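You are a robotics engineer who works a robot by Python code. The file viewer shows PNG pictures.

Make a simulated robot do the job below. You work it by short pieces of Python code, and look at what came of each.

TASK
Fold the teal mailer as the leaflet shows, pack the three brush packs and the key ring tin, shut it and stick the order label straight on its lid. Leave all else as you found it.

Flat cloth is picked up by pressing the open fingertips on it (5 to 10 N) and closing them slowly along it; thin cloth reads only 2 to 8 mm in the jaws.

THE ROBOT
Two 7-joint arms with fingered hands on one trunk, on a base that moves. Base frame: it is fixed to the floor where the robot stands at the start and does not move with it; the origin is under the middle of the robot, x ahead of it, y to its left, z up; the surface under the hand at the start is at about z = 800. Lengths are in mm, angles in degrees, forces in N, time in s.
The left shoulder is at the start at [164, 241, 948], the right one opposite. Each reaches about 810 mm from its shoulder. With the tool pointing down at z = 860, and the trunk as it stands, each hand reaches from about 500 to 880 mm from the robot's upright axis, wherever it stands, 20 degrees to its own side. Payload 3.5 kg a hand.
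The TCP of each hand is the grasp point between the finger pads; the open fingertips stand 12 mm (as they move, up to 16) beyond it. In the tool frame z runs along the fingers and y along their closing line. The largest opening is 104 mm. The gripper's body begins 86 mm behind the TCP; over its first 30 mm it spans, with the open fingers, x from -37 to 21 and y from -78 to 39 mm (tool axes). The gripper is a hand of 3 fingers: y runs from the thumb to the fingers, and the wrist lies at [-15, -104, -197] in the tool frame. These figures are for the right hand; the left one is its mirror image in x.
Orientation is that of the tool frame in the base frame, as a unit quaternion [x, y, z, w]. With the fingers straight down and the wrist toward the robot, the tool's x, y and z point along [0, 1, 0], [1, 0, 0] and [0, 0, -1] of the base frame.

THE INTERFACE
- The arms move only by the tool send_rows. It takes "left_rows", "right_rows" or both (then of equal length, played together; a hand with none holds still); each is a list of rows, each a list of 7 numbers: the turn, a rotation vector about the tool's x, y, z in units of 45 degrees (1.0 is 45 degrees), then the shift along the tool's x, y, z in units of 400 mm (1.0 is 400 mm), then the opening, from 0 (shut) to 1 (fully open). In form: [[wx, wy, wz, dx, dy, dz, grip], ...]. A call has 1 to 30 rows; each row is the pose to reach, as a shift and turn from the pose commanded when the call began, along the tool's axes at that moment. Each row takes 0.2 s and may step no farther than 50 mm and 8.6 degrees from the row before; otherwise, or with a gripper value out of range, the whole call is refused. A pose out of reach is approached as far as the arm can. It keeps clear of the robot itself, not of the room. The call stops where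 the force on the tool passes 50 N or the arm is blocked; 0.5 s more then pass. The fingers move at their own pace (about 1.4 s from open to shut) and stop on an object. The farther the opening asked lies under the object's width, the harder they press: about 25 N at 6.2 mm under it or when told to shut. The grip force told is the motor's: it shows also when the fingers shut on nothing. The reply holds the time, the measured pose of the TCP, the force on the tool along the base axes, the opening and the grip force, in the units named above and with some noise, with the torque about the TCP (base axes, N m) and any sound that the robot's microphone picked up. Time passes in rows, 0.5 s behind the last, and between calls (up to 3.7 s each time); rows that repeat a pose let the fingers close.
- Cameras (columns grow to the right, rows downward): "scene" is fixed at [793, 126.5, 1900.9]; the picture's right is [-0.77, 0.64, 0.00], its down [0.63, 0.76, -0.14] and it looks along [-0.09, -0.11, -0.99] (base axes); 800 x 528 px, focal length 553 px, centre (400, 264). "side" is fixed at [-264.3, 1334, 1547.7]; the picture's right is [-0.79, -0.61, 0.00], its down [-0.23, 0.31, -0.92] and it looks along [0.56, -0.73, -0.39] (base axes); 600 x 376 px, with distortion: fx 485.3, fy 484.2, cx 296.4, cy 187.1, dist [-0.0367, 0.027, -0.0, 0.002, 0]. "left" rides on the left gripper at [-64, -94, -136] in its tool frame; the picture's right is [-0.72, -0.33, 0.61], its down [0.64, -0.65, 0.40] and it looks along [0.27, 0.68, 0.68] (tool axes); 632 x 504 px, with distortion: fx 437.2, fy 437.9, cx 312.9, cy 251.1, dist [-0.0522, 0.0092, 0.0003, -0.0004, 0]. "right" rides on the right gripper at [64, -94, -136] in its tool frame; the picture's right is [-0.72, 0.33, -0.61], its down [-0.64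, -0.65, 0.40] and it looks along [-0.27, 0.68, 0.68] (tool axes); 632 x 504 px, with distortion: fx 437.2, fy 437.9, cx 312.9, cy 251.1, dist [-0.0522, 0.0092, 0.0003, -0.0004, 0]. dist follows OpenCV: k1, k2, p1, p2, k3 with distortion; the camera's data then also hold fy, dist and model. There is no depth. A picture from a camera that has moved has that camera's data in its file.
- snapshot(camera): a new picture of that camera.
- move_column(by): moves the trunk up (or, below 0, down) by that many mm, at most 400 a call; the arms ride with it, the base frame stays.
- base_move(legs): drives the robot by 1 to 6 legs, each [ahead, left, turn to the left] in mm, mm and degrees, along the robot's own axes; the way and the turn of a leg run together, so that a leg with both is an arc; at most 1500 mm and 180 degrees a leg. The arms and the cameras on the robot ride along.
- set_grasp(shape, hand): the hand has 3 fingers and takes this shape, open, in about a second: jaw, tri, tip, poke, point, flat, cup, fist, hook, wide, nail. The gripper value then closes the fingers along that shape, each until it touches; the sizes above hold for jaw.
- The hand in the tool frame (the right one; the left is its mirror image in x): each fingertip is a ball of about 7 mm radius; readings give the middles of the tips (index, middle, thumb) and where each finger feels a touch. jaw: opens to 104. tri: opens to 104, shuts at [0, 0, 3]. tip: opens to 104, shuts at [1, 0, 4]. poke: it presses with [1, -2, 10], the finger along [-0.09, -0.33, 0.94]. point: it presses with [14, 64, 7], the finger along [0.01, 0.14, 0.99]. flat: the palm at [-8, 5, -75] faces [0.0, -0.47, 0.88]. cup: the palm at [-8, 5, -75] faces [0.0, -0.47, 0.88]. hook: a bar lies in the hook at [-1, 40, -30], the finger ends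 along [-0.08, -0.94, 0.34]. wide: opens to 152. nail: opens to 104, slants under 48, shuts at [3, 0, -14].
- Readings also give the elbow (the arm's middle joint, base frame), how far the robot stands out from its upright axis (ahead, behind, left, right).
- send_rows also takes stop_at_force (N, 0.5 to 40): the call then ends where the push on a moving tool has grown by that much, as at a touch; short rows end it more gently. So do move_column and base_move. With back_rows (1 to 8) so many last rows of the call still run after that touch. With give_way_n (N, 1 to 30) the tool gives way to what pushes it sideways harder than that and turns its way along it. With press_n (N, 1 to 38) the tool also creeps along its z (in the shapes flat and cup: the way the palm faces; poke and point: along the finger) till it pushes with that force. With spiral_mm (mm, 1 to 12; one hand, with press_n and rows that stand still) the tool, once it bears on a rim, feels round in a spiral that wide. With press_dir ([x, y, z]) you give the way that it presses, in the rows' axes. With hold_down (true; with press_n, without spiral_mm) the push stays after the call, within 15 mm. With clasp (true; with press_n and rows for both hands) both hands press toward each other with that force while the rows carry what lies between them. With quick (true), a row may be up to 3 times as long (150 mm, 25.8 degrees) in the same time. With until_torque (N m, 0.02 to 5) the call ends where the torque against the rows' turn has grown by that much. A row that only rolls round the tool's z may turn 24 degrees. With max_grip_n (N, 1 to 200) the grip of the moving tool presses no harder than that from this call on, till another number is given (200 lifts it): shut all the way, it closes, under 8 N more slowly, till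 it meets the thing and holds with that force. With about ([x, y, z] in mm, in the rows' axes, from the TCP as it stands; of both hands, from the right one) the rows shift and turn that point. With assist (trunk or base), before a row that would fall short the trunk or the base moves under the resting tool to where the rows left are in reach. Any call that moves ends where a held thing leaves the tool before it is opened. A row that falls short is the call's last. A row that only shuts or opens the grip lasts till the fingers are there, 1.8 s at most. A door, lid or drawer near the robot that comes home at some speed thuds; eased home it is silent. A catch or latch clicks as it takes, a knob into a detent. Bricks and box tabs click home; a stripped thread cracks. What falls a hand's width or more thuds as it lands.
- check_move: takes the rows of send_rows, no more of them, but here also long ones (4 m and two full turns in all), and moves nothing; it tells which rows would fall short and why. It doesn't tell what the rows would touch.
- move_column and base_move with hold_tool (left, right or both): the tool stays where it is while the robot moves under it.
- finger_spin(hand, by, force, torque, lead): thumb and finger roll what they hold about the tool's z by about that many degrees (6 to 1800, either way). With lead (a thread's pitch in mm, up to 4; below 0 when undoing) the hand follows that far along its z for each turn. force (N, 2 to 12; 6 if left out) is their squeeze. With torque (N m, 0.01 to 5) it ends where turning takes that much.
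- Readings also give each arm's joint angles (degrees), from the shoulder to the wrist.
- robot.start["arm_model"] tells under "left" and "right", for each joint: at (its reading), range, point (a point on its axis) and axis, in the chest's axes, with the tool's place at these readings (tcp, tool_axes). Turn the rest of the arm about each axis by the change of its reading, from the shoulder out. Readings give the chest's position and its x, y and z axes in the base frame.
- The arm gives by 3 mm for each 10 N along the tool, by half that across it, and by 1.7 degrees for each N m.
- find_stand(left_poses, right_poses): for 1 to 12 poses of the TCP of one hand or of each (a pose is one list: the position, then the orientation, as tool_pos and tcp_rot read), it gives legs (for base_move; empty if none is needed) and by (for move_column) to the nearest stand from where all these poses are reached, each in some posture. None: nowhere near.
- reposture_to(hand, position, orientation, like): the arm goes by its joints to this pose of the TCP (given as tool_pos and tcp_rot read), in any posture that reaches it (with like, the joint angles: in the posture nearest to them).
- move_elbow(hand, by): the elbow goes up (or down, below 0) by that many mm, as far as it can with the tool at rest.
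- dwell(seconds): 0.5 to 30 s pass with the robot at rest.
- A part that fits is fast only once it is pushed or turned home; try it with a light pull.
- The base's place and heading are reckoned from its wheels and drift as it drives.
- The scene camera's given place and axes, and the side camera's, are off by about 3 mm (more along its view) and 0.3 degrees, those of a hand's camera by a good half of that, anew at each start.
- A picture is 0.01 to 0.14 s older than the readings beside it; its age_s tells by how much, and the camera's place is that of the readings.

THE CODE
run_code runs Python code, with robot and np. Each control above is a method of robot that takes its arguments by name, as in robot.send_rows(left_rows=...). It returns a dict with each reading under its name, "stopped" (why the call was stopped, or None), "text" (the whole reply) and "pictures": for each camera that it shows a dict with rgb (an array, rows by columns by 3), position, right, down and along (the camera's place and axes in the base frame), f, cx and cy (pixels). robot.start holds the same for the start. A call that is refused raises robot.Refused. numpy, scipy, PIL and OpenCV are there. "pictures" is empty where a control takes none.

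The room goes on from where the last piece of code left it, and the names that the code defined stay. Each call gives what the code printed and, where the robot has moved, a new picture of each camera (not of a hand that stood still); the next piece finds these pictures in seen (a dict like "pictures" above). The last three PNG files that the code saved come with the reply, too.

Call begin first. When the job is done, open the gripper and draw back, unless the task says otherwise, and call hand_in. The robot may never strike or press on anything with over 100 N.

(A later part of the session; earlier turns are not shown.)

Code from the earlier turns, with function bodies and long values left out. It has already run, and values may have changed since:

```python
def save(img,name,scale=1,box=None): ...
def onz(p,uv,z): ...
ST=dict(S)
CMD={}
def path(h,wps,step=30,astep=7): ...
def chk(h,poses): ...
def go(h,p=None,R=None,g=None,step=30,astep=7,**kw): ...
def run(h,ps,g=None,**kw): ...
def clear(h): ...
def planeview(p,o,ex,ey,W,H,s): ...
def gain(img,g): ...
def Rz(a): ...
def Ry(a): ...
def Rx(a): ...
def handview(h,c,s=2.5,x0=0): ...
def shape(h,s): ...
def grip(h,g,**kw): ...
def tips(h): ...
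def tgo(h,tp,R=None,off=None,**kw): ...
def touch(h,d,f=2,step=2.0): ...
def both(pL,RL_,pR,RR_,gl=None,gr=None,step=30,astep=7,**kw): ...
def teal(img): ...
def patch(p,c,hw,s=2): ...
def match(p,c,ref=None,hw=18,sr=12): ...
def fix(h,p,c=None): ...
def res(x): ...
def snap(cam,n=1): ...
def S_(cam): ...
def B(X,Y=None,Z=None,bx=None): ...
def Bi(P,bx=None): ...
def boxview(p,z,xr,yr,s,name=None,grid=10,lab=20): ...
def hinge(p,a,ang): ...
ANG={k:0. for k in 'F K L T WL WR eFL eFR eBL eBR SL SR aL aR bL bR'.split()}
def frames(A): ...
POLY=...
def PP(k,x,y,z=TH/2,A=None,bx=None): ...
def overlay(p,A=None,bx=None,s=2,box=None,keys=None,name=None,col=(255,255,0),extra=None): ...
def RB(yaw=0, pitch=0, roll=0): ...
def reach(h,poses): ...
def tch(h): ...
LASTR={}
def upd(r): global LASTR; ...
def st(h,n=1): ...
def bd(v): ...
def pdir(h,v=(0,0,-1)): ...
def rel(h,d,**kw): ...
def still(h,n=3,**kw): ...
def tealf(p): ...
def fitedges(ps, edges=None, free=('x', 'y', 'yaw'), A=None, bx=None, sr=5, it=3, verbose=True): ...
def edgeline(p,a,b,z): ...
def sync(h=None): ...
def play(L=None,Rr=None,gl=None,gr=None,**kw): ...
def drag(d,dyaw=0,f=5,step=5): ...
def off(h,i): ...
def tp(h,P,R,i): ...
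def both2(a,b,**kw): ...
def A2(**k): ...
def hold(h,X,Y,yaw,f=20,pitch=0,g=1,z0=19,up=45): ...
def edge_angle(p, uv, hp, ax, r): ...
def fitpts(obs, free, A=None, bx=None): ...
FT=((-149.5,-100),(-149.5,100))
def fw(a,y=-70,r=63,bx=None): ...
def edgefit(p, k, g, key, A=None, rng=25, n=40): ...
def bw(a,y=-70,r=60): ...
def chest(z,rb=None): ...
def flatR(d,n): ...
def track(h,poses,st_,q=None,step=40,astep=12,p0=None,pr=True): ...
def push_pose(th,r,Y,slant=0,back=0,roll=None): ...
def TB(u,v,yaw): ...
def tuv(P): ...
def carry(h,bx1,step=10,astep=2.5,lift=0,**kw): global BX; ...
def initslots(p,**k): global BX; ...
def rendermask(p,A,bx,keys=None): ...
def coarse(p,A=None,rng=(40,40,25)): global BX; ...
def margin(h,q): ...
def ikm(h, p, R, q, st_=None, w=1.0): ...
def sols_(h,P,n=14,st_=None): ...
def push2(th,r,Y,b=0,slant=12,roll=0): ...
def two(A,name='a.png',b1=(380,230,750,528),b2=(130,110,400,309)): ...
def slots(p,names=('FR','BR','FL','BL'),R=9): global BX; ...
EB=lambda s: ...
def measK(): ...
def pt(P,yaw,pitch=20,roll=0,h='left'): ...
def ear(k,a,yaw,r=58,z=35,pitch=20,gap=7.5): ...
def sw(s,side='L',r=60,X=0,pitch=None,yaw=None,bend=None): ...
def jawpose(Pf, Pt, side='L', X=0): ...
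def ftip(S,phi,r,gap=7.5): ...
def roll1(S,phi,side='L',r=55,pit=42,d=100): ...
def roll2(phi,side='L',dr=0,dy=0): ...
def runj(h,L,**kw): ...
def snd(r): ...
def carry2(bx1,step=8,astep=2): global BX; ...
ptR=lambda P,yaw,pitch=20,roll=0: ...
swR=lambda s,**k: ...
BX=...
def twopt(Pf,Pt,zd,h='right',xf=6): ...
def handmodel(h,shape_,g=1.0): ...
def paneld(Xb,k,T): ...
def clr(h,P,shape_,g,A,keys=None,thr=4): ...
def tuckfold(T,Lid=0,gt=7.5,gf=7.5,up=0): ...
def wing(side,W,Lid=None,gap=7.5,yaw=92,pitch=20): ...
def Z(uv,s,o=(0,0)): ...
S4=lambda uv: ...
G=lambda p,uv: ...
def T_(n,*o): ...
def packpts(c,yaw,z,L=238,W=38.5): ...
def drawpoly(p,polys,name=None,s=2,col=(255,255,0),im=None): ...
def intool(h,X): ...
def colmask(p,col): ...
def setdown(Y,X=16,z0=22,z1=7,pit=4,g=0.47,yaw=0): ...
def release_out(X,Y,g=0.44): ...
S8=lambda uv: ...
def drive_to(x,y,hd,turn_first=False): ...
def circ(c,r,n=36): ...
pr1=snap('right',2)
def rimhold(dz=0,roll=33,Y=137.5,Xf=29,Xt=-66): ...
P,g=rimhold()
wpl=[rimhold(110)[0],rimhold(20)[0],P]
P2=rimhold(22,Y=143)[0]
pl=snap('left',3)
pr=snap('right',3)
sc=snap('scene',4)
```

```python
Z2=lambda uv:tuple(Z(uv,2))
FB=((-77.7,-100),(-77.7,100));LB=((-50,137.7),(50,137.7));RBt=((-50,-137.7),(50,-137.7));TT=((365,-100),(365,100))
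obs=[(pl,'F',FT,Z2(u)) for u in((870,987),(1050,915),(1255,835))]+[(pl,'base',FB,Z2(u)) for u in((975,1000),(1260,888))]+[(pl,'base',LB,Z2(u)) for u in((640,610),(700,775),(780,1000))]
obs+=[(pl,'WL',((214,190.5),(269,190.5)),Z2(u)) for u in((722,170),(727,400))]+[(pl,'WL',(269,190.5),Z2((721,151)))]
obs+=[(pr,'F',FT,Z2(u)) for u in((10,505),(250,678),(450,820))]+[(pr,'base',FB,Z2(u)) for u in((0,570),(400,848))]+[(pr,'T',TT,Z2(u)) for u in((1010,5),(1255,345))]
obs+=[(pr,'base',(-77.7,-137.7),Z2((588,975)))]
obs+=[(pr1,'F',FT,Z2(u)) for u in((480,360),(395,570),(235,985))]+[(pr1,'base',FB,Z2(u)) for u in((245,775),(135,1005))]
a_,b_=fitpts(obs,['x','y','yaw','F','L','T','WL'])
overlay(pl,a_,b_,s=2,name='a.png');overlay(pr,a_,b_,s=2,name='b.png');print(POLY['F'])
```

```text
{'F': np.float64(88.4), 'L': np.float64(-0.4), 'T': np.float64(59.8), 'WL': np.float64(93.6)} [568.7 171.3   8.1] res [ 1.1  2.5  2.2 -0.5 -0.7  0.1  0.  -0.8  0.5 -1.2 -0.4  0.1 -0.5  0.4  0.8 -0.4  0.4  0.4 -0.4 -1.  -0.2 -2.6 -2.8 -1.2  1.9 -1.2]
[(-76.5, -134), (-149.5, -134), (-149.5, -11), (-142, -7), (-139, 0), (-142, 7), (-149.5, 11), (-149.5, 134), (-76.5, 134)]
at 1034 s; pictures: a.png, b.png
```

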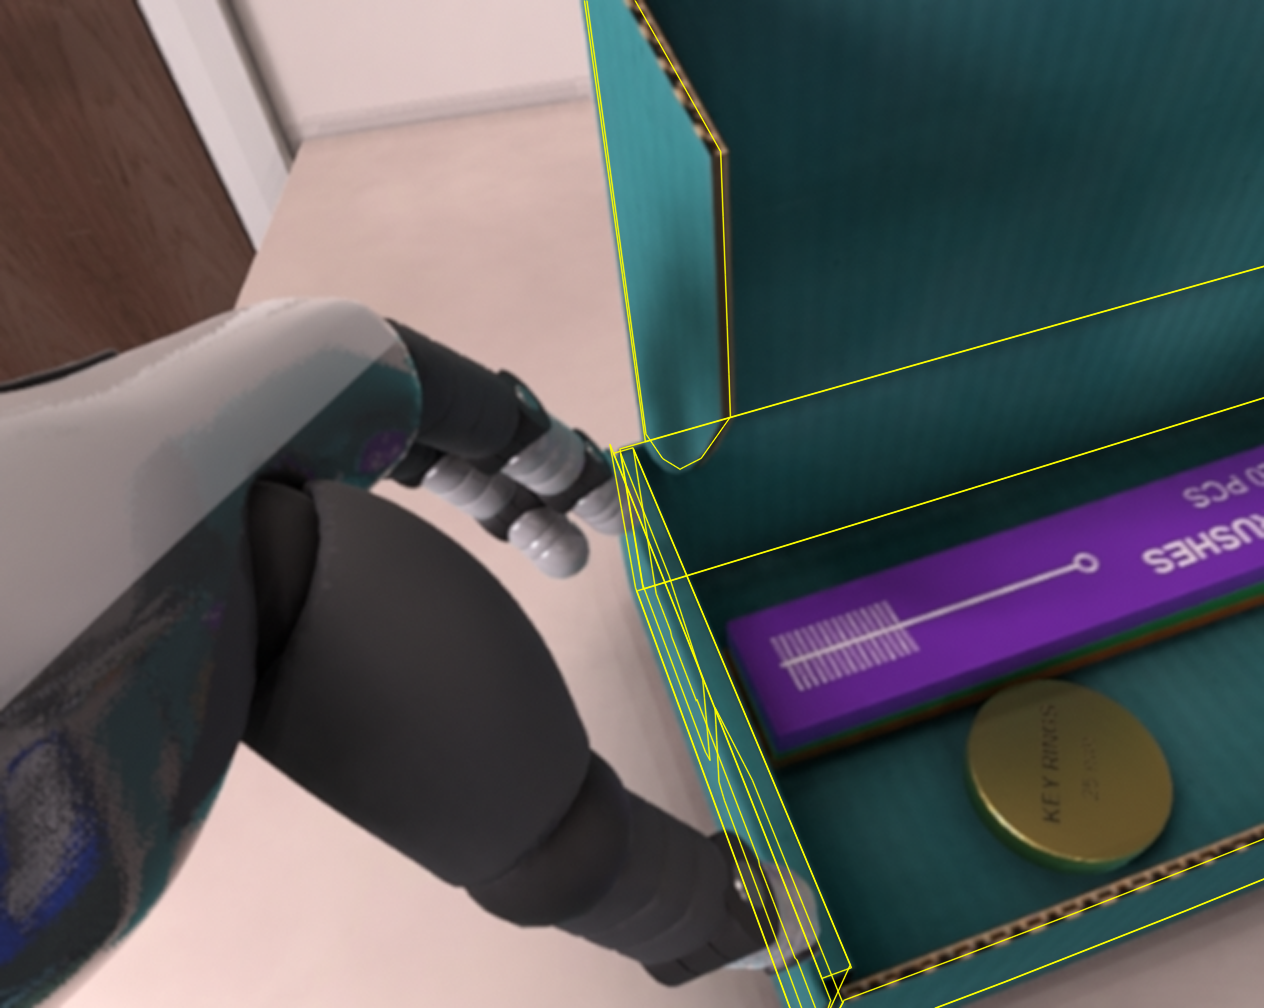

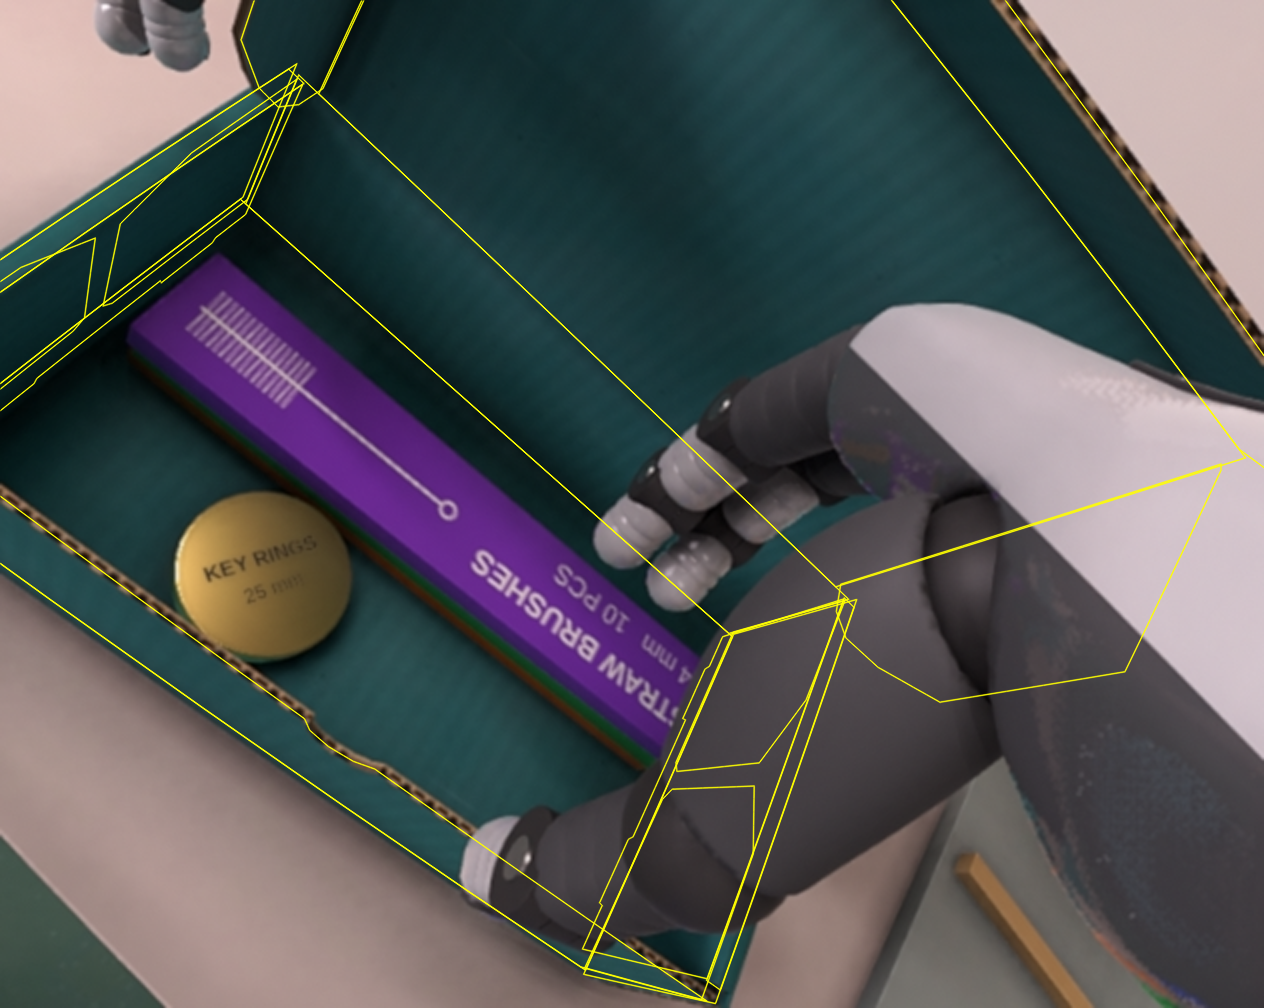

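```python
BX[:]=b_;ANG.update(F=88.5,L=-0.3,T=60,WL=92.5)
for u in((728,622),(783,738),(1086,562)): print(Bi(onz(pl,Z(u,2),800.5+36.5)).round(1))
for u in((220,253),(130,325),(448,510)): print(Bi(onz(pr,Z(u,2),800.5+36.5)).round(1))
YC=25
def closep(L,T,s=50,pitch=None,d=None,gt=8.5,gf=7.5,c=25,Y=None):
    Y=YC if Y is None else Y
    A=A2(L=L,T=T);Pt=Bi(PP('T',297+s,Y,-gt,A))
    if pitch is None: Pf=Bi(PP('L',297-c,Y,-gf,A))
    else: Pf=Pt+d*np.array([np.cos(np.radians(pitch)),0,np.sin(np.radians(pitch))])
    v=Pf-Pt;dd=np.linalg.norm(v);pit=np.degrees(np.arctan2(v[2],v[0]));R=RB(0,pit)
    return (B((Pf+Pt)/2)-R@np.array([0,0,3.3]),R),float(np.clip((dd-14)/104,0,1)),A,pit
KF=[(0,60,55,12,80),(6,68,55,13,80),(15,73,54,15,80),(25,77,53,19,80),(35,79,52,24,78),(45,81,51,30,74),(52,85,50,37,70)]
for k in KF:
    P,g,A,pit=closep(*k);print(k,Bi(P[0]).round(),round(g,2),clr('right',P,'jaw',g,A,keys=['L','T','F'],thr=9))
for L,T in((55,88),(58,95),(60,100),(66,100)):
    P,g,A,pit=closep(L,T);print(L,T,Bi(P[0]).round(),round(g,2),round(pit),clr('right',P,'jaw',g,A,keys=['L','T','F'],thr=6),Bi(PP('T',365,0,A=A)).round(1),Bi(PP('F',-149.5,50,A=A)).round(1))
P0,g0,_,_=closep(0,60,55,12,80,gt=22)
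app=[(B(-110,0,200),RB(0,5)),(B(-80,YC,300),RB(0,12)),(P0[0]+bd([-30,0,20]),P0[1]),P0]
for P in path('right',app):
    c=clr('right',P,'jaw',g0,ANG,keys=['L','T','WL','WR'],thr=12)
    if c:print(Bi(P[0]).round(),c)
allp=app+[closep(*k)[0] for k in KF[::2]]+[closep(60,100)[0],closep(66,100)[0]]
_=track('right',allp,ST);print(chk('right',allp))
```

```text
[ 30.7 117.5  36.5]
[ -9.3 116.5  36.5]
[12.8  8.6 36.5]
[ 30.8 116.5  36.5]
[ -8.6 116.5  36.5]
[12.9  7.6 36.5]
(0, 60, 55, 12, 80) [ 72.  25. 269.] 0.63 {'thb3.0-T': 1.5}
(6, 68, 55, 13, 80) [ 49.  25. 258.] 0.63 {'thb3.0-T': 1.6}
(15, 73, 54, 15, 80) [ 22.  25. 242.] 0.63 {'thb3.0-T': 1.8}
(25, 77, 53, 19, 80) [ -3.  25. 223.] 0.63 {'thb3.0-T': 1.9}
(35, 79, 52, 24, 78) [-26.  25. 202.] 0.62 {'thb3.0-T': 1.9}
(45, 81, 51, 30, 74) [-45.  25. 178.] 0.58 {'thb3.0-T': 1.9}
(52, 85, 50, 37, 70) [-55.  25. 159.] 0.54 {'thb3.0-T': 1.9}
55 88 [-52.  25. 141.] 0.53 23 {'idx3.0-L': -0.6, 'mid3.0-L': -0.4, 'thb3.0-T': 2.0} [-85.7  -0.  104.3] [-78.4  50.   74.2]
58 95 [-53.  25. 132.] 0.51 31 {'idx3.0-L': -0.6, 'mid3.0-L': -0.3, 'thb3.0-T': 1.9, 'idx2.0-T': 6.0} [-79.9   0.   91.6] [-78.4  50.   74.2]
60 100 [-54.  25. 126.] 0.49 37 {'idx3.0-L': -0.6, 'mid3.0-L': -0.3, 'thb3.0-T': 1.9, 'idx2.0-T': 4.9} [-74.9  -0.   83.9] [-78.4  50.   74.2]
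66 100 [-59.  25. 112.] 0.49 43 {'idx3.0-L': -0.6, 'mid3.0-L': -0.3, 'thb3.0-T': 1.9, 'idx2.0-T': 4.9} [-75.2  -0.   68. ] [-78.4  50.   74.2]
right err 0 max 0 [106, 36, -87, 131, 56, -89, 87] elb [338, -156, 1175]
right err 0 max 0 [116, 30, -80, 123, 62, -92, 82] elb [344, -126, 1226]
right err 0 max 0 [113, 21, -83, 92, 58, -78, 64] elb [364, -83, 1214]
right err 0 max 0 [110, 19, -85, 84, 57, -74, 61] elb [370, -68, 1202]
right err 0 max 0 [109, 20, -85, 87, 55, -74, 63] elb [370, -74, 1197]
right err 0 max 0 [107, 26, -87, 105, 48, -78, 75] elb [362, -105, 1182]
right err 0 max 0 [101, 30, -92, 123, 28, -85, 89] elb [355, -127, 1150]
right err 0 max 0 [92, 30, -103, 132, -1, -93, 99] elb [350, -129, 1101]
right err 0 max 0 [88, 30, -106, 129, -5, -91, 101] elb [348, -126, 1084]
right err 0 max 0 [84, 29, -110, 128, -17, -94, 103] elb [343, -123, 1062]
every row is in reach
right fingertips at the last pose, as now bent (base frame): [[537.0, 199.0, 936.0], [540.0, 182.0, 936.0], [481.0, 184.0, 885.0]]
at 1034 s; pictures: scene, side
```

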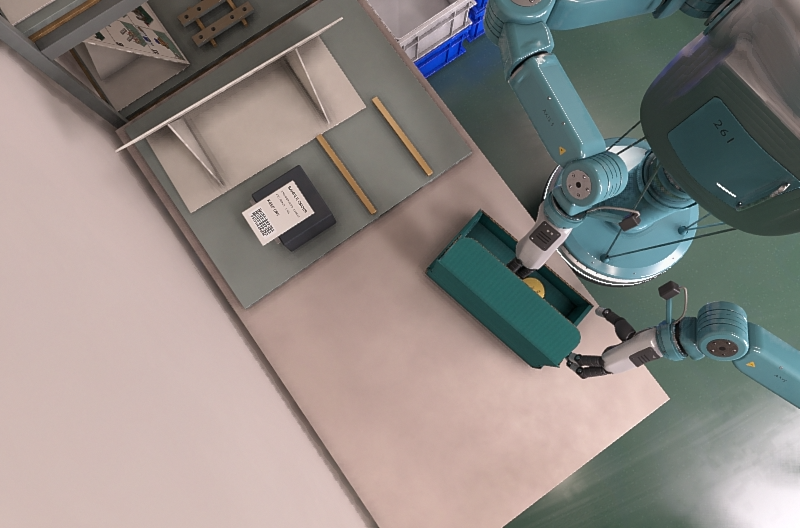

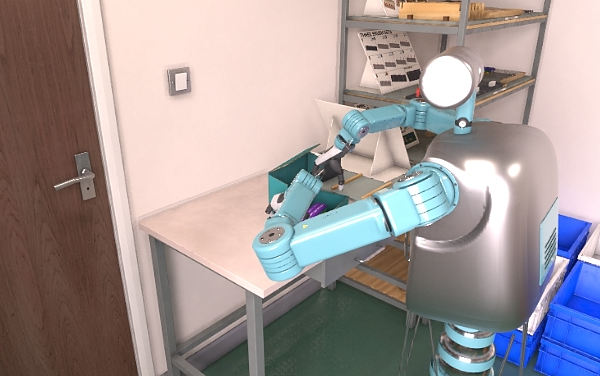

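```python
go('right',B(-75,-185,135),RB(0,-10),quiet=True)
pr2=snap('right',3);im=overlay(pr2,s=2);drawpoly(pr2,[packpts(B(11,0,0),BX[2]+90,800.5+36.5)],'a.png',col=(255,0,255),im=im);save(gain(pr2['rgb']) if False else pr2['rgb'],'b.png',4,(0,60,320,360))
```

```text
at 1036 s; pictures: scene, right, side, a.png, b.png
```

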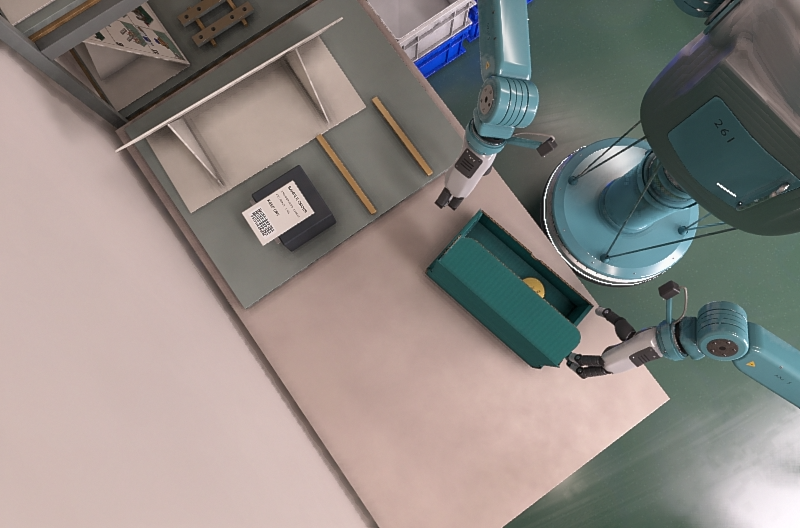

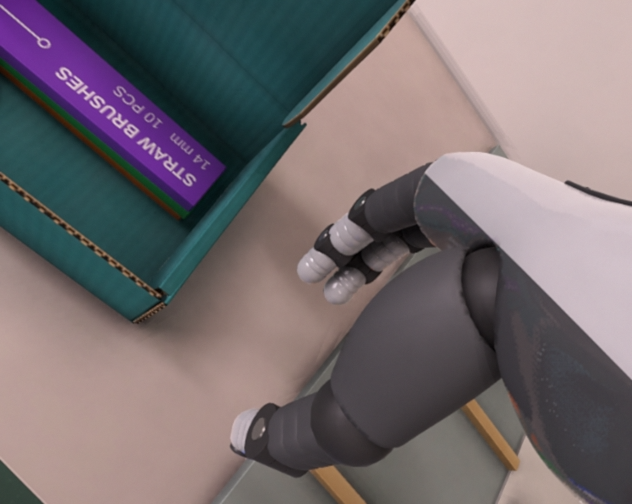

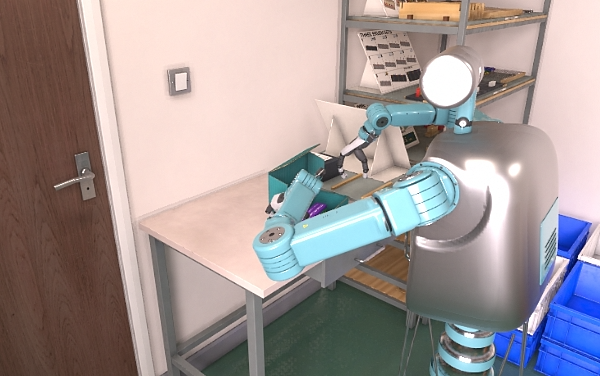

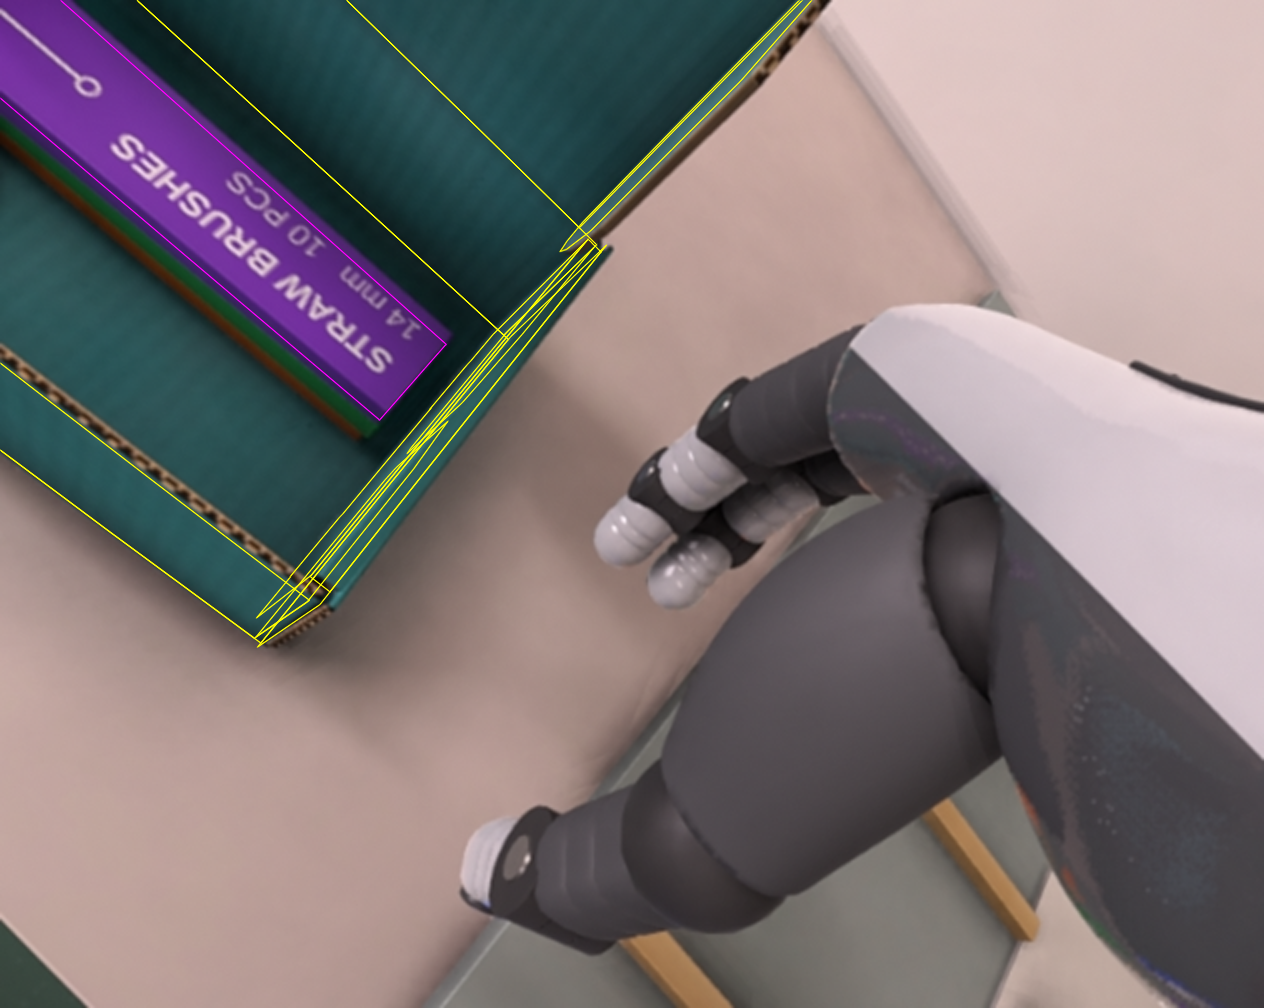

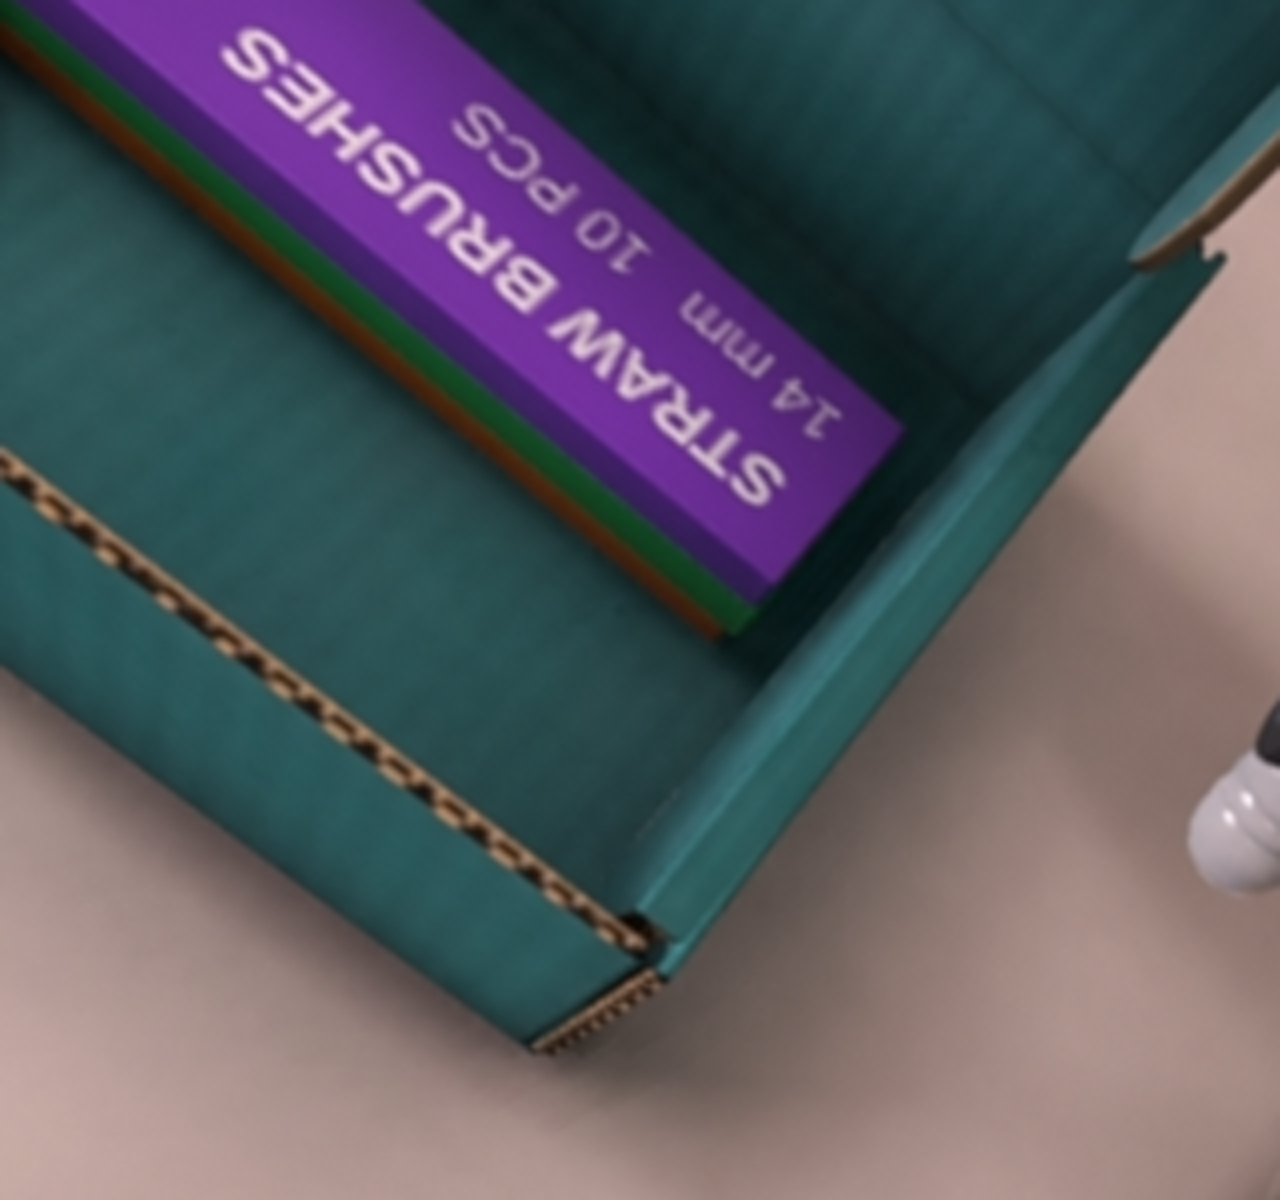

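```python
obs2=obs+[(pr2,'F',FT,Z2(u)) for u in((10,355),(160,470),(310,583))]+[(pr2,'base',FB,Z2(u)) for u in((0,450),(250,636))]+[(pr2,'base',(-77.7,-137.7),Z2((270,648)))]
a_,b_=fitpts(obs2,['x','y','yaw','F','L','T','WL']);BX[:]=b_;ANG.update(F=a_['F'],WR=89)
P,g=rimhold(4,Y=136.5)
run('left',path('left',[rimhold(14,Y=137.5)[0],P],step=6),g,quiet=True);st('left')
r=run('left',[CMD['left']]*10,press_n=16,press_dir=pdir('left'),hold_down=True,quiet=True);st('left')
P0,g0,_,_=closep(0,60,55,12,80,gt=22)
app=[(B(-110,-60,200),RB(0,5)),(B(-80,YC,300),RB(0,12)),(P0[0]+bd([-30,0,20]),P0[1]),P0]
run('right',path('right',app),g0,quiet=True,max_grip_n=200);st('right');st('left')
pl=snap('left',2);overlay(pl,s=2,name='a.png');two(ANG,'b.png',b1=(380,180,750,478))
```

```text
{'F': np.float64(89.0), 'L': np.float64(-0.7), 'T': np.float64(60.3), 'WL': np.float64(93.3)} [568.9 171.1   8.7] res [ 1.8  2.3  1.2  0.8 -0.8  0.6 -0.3 -2.2  0.6 -1.3 -0.5  0.2 -0.6 -0.8 -1.4  0.8 -0.4  0.6 -0.7  0.9 -1.5 -2.  -3.5 -4.   2.2 -1.8  2.6  2.5  2.5  0.9 -0.6
 -1.7 -0.9]
left tips [[31.1, 134.0, 86.2], [31.3, 148.1, 77.0], [-65.9, 134.5, 88.4]] F [0.4 0.2 0.1] touch None w 82.4
left tips [[30.9, 138.1, 81.3], [30.2, 151.6, 71.6], [-64.9, 136.9, 84.1]] F [-0.5  4.  13.3] touch [[-5.3, 50.8, 11.2], None, [2.9, -55.7, 9.7]] w 80.0
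right tips [[119.1, 30.5, 285.5], [118.0, 13.7, 285.9], [39.1, 26.0, 269.8]] F [-0.7  0.2 -0.1] touch None w 65.7
left tips [[32.5, 136.4, 81.6], [31.3, 152.4, 72.0], [-65.6, 135.4, 83.7]] F [-1.5  6.9 15.3] touch [[-5.2, 51.2, 9.7], None, [2.2, -56.1, 10.0]] w 79.8
at 1044 s; pictures: scene, right, left, side, a.png, b.png
```

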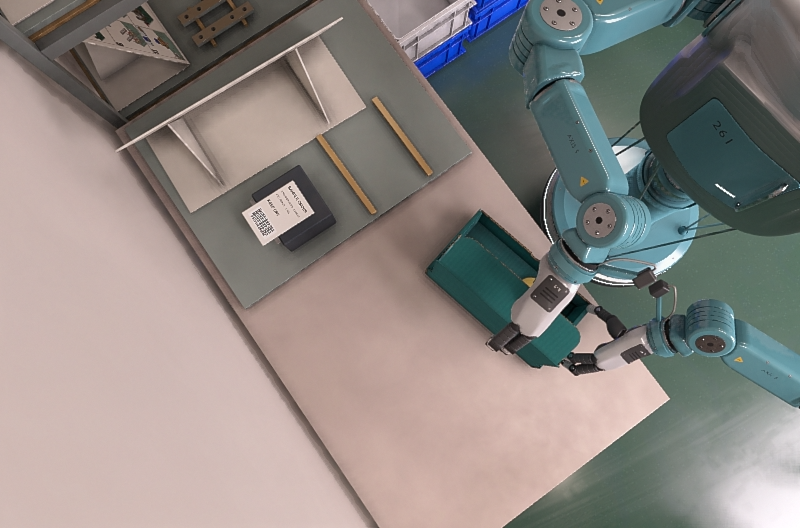

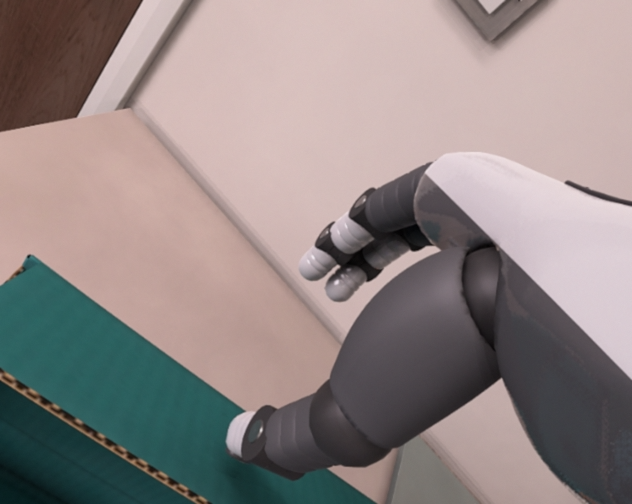

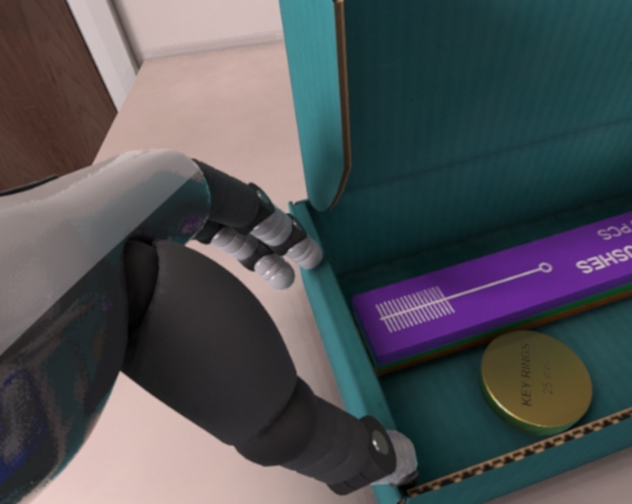

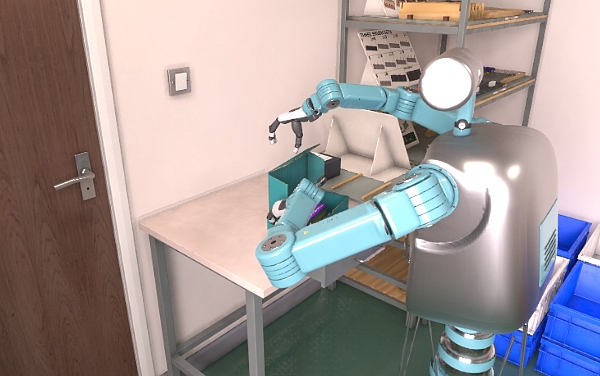

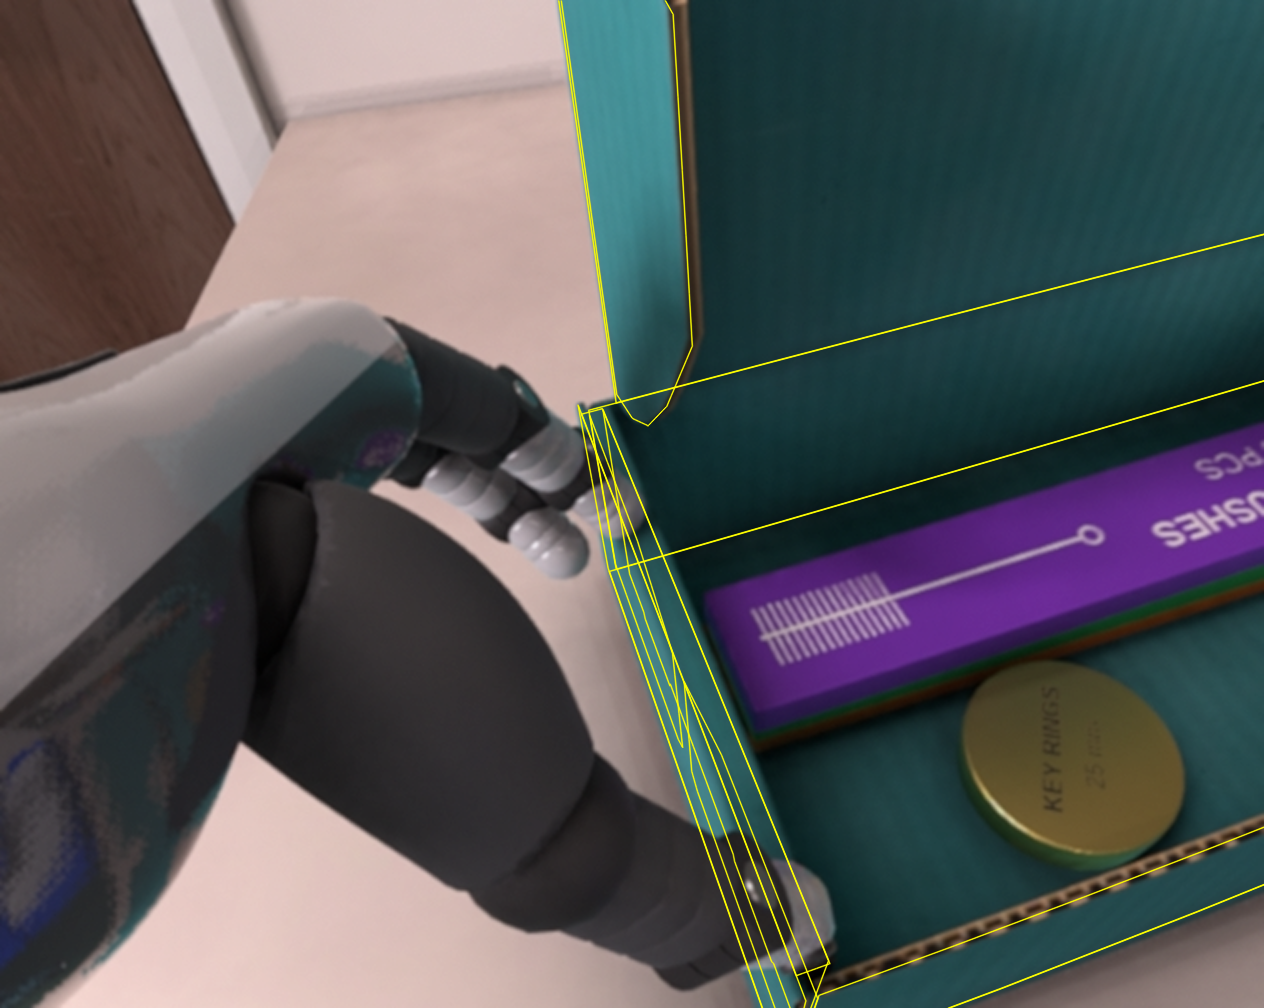

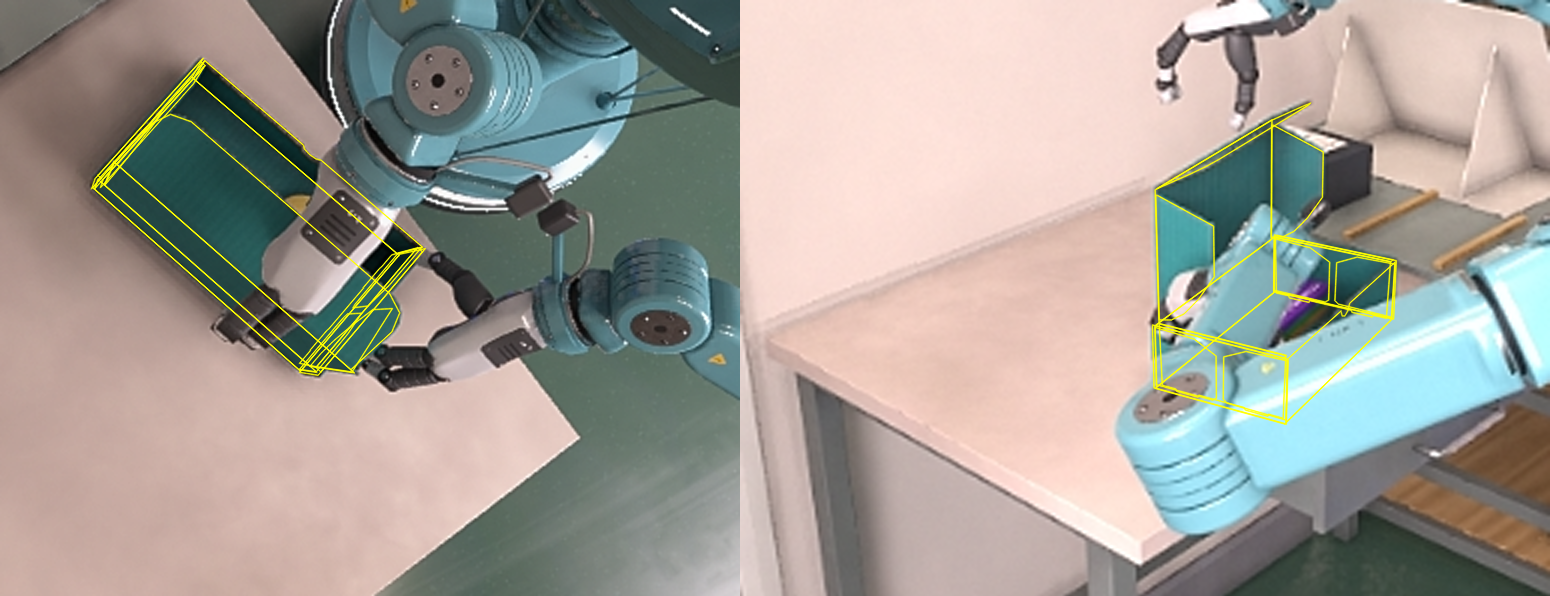

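```python
def K_(*k,**kw):
    P,g,A,pit=closep(*k,**kw);return P,g
r=runj('right',[K_(0,60,55,12,80,gt=11)]+[K_(*k) for k in KF[:5]],stop_at_force=10);print(r['stopped']);st('right');st('left');snd(r)
A=A2(L=35,T=79)
pl=snap('left',2);overlay(pl,A,s=1.5,name='a.png');two(A,'b.png',b1=(380,180,750,478));pr=snap('right',2);overlay(pr,A,s=1.5,name='c.png')
```

```text
None
right tips [[10.8, 30.8, 213.2], [11.2, 13.8, 214.1], [-61.6, 25.8, 182.9]] F [-0.3  0.2  2.3] touch [None, None, [3.7, -43.6, 11.6]] w 64.1
left tips [[32.5, 135.2, 81.9], [31.3, 151.2, 72.2], [-65.6, 134.2, 83.9]] F [-1.2  6.  17. ] touch [[-5.0, 51.9, 10.5], None, [2.8, -55.8, 9.7]] w 79.9
at 1050 s; pictures: scene, right, side, a.png, b.png, c.png
```

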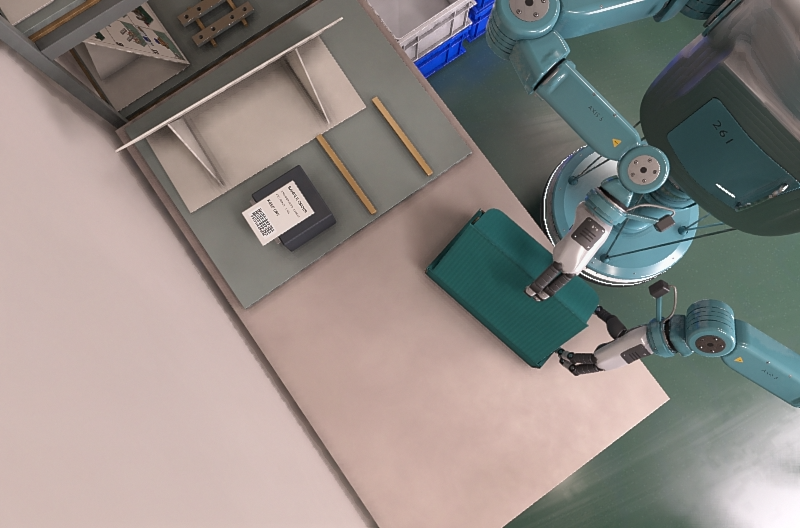

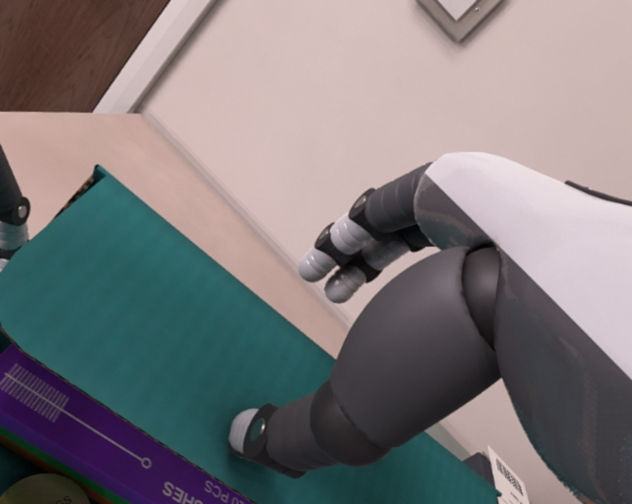

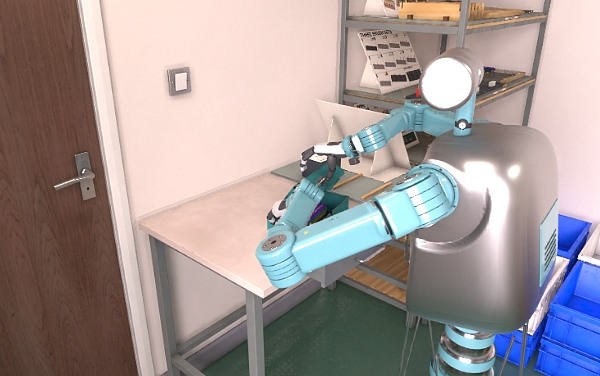

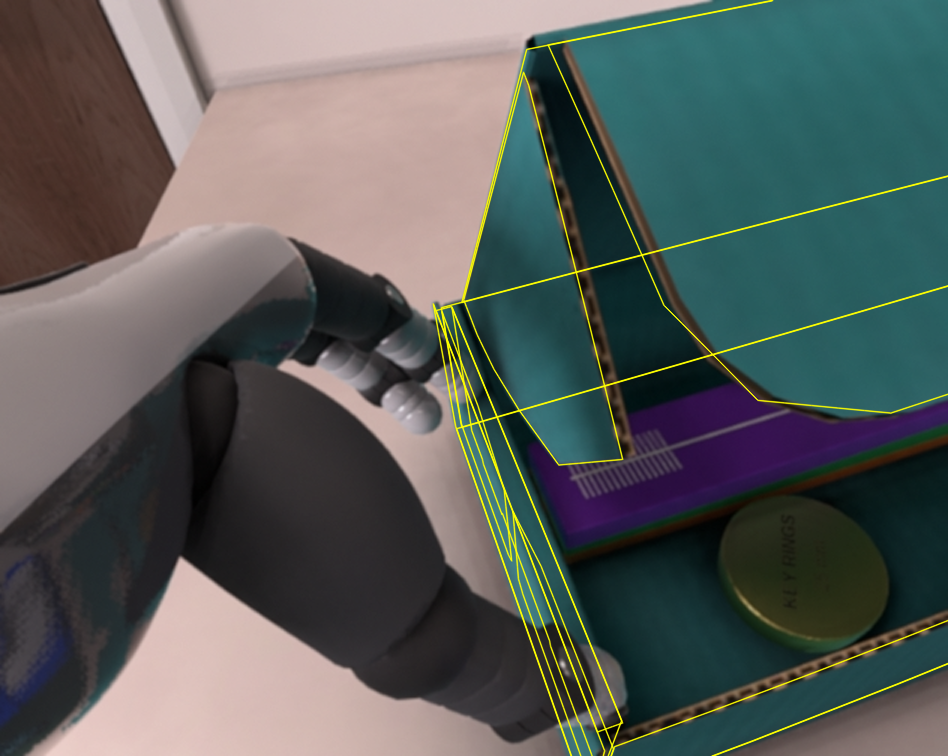

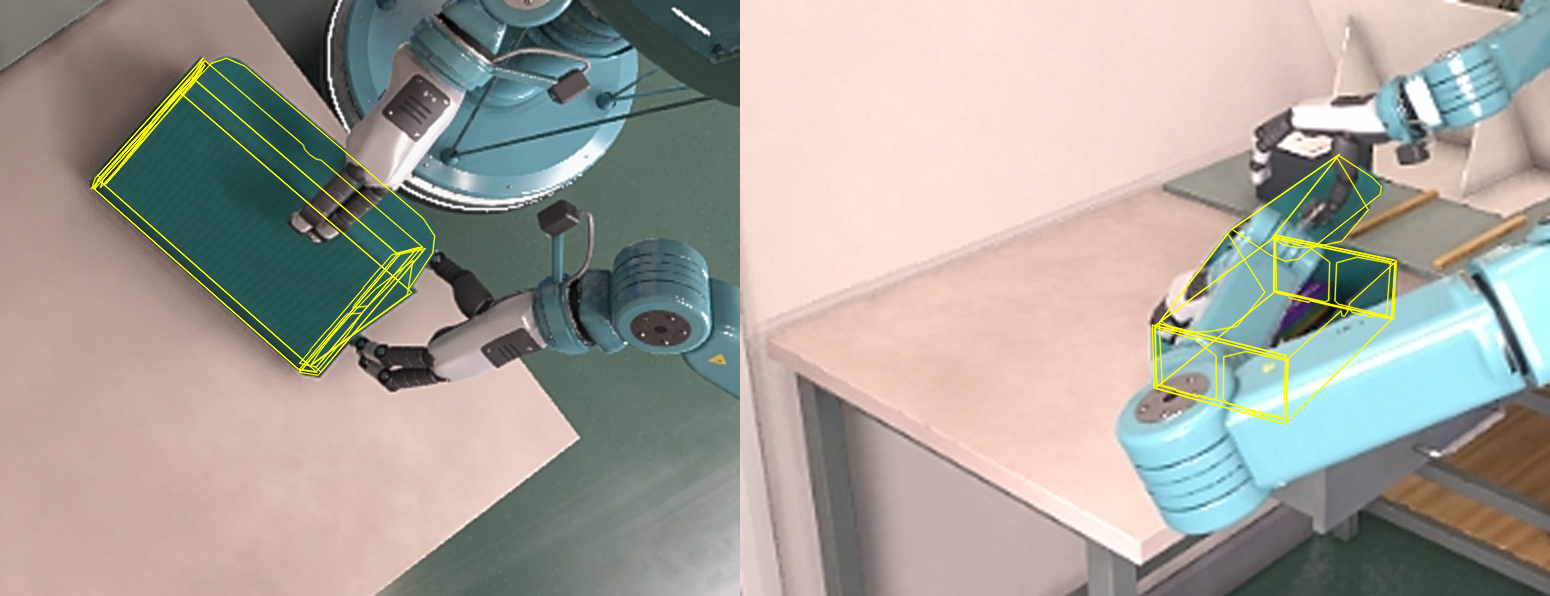

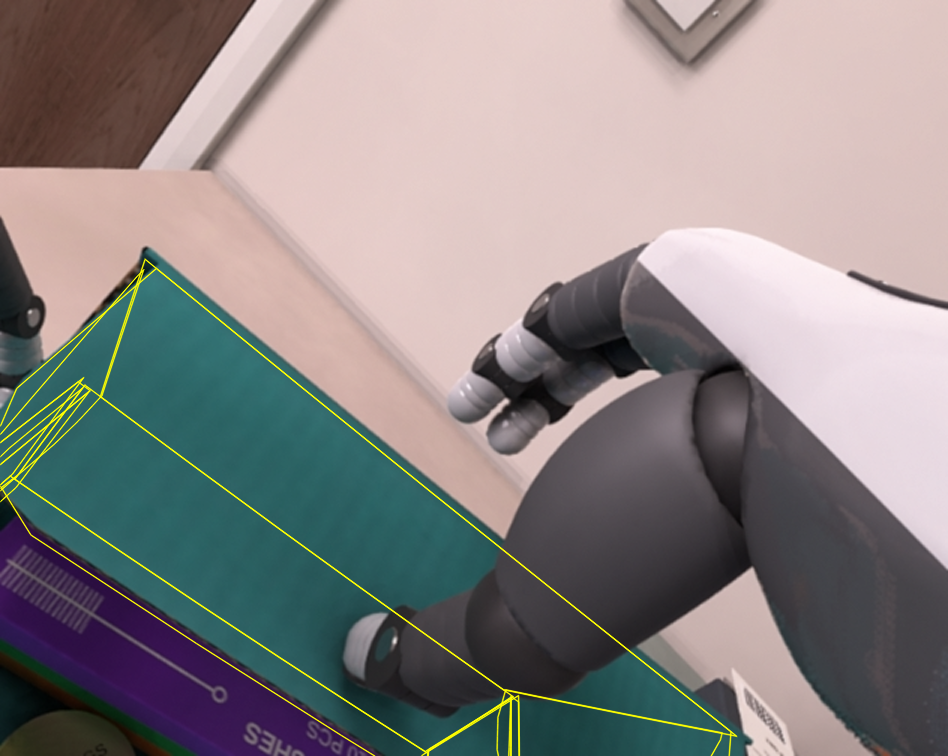

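```python
BX[:2]=B(0.5,-1,0)[:2]
r=runj('right',[K_(45,81,51,27,74),K_(51,84,50,29,70),K_(55,89,50,gf=13),K_(58,95,50,gf=8)],stop_at_force=10);print(r['stopped']);st('right');st('left');snd(r)
A=A2(L=58,T=95)
pl=snap('left',2);overlay(pl,A,s=2,name='a.png');two(A,'b.png',b1=(380,180,750,478));pr=snap('right',2);overlay(pr,A,s=2,name='c.png')
```

```text
None
right tips [[-23.8, 31.1, 146.3], [-23.1, 13.7, 146.9], [-87.3, 25.6, 109.5]] F [-1.8  0.3  2.2] touch [None, None, [0.1, -37.0, 8.9]] w 60.3
left tips [[31.9, 136.0, 81.8], [30.7, 152.0, 72.1], [-66.2, 135.2, 83.7]] F [-1.2  5.3 16.3] touch [[-4.7, 51.2, 10.6], None, [1.4, -56.5, 9.9]] w 79.9
at 1055 s; pictures: scene, right, side, a.png, b.png, c.png
```

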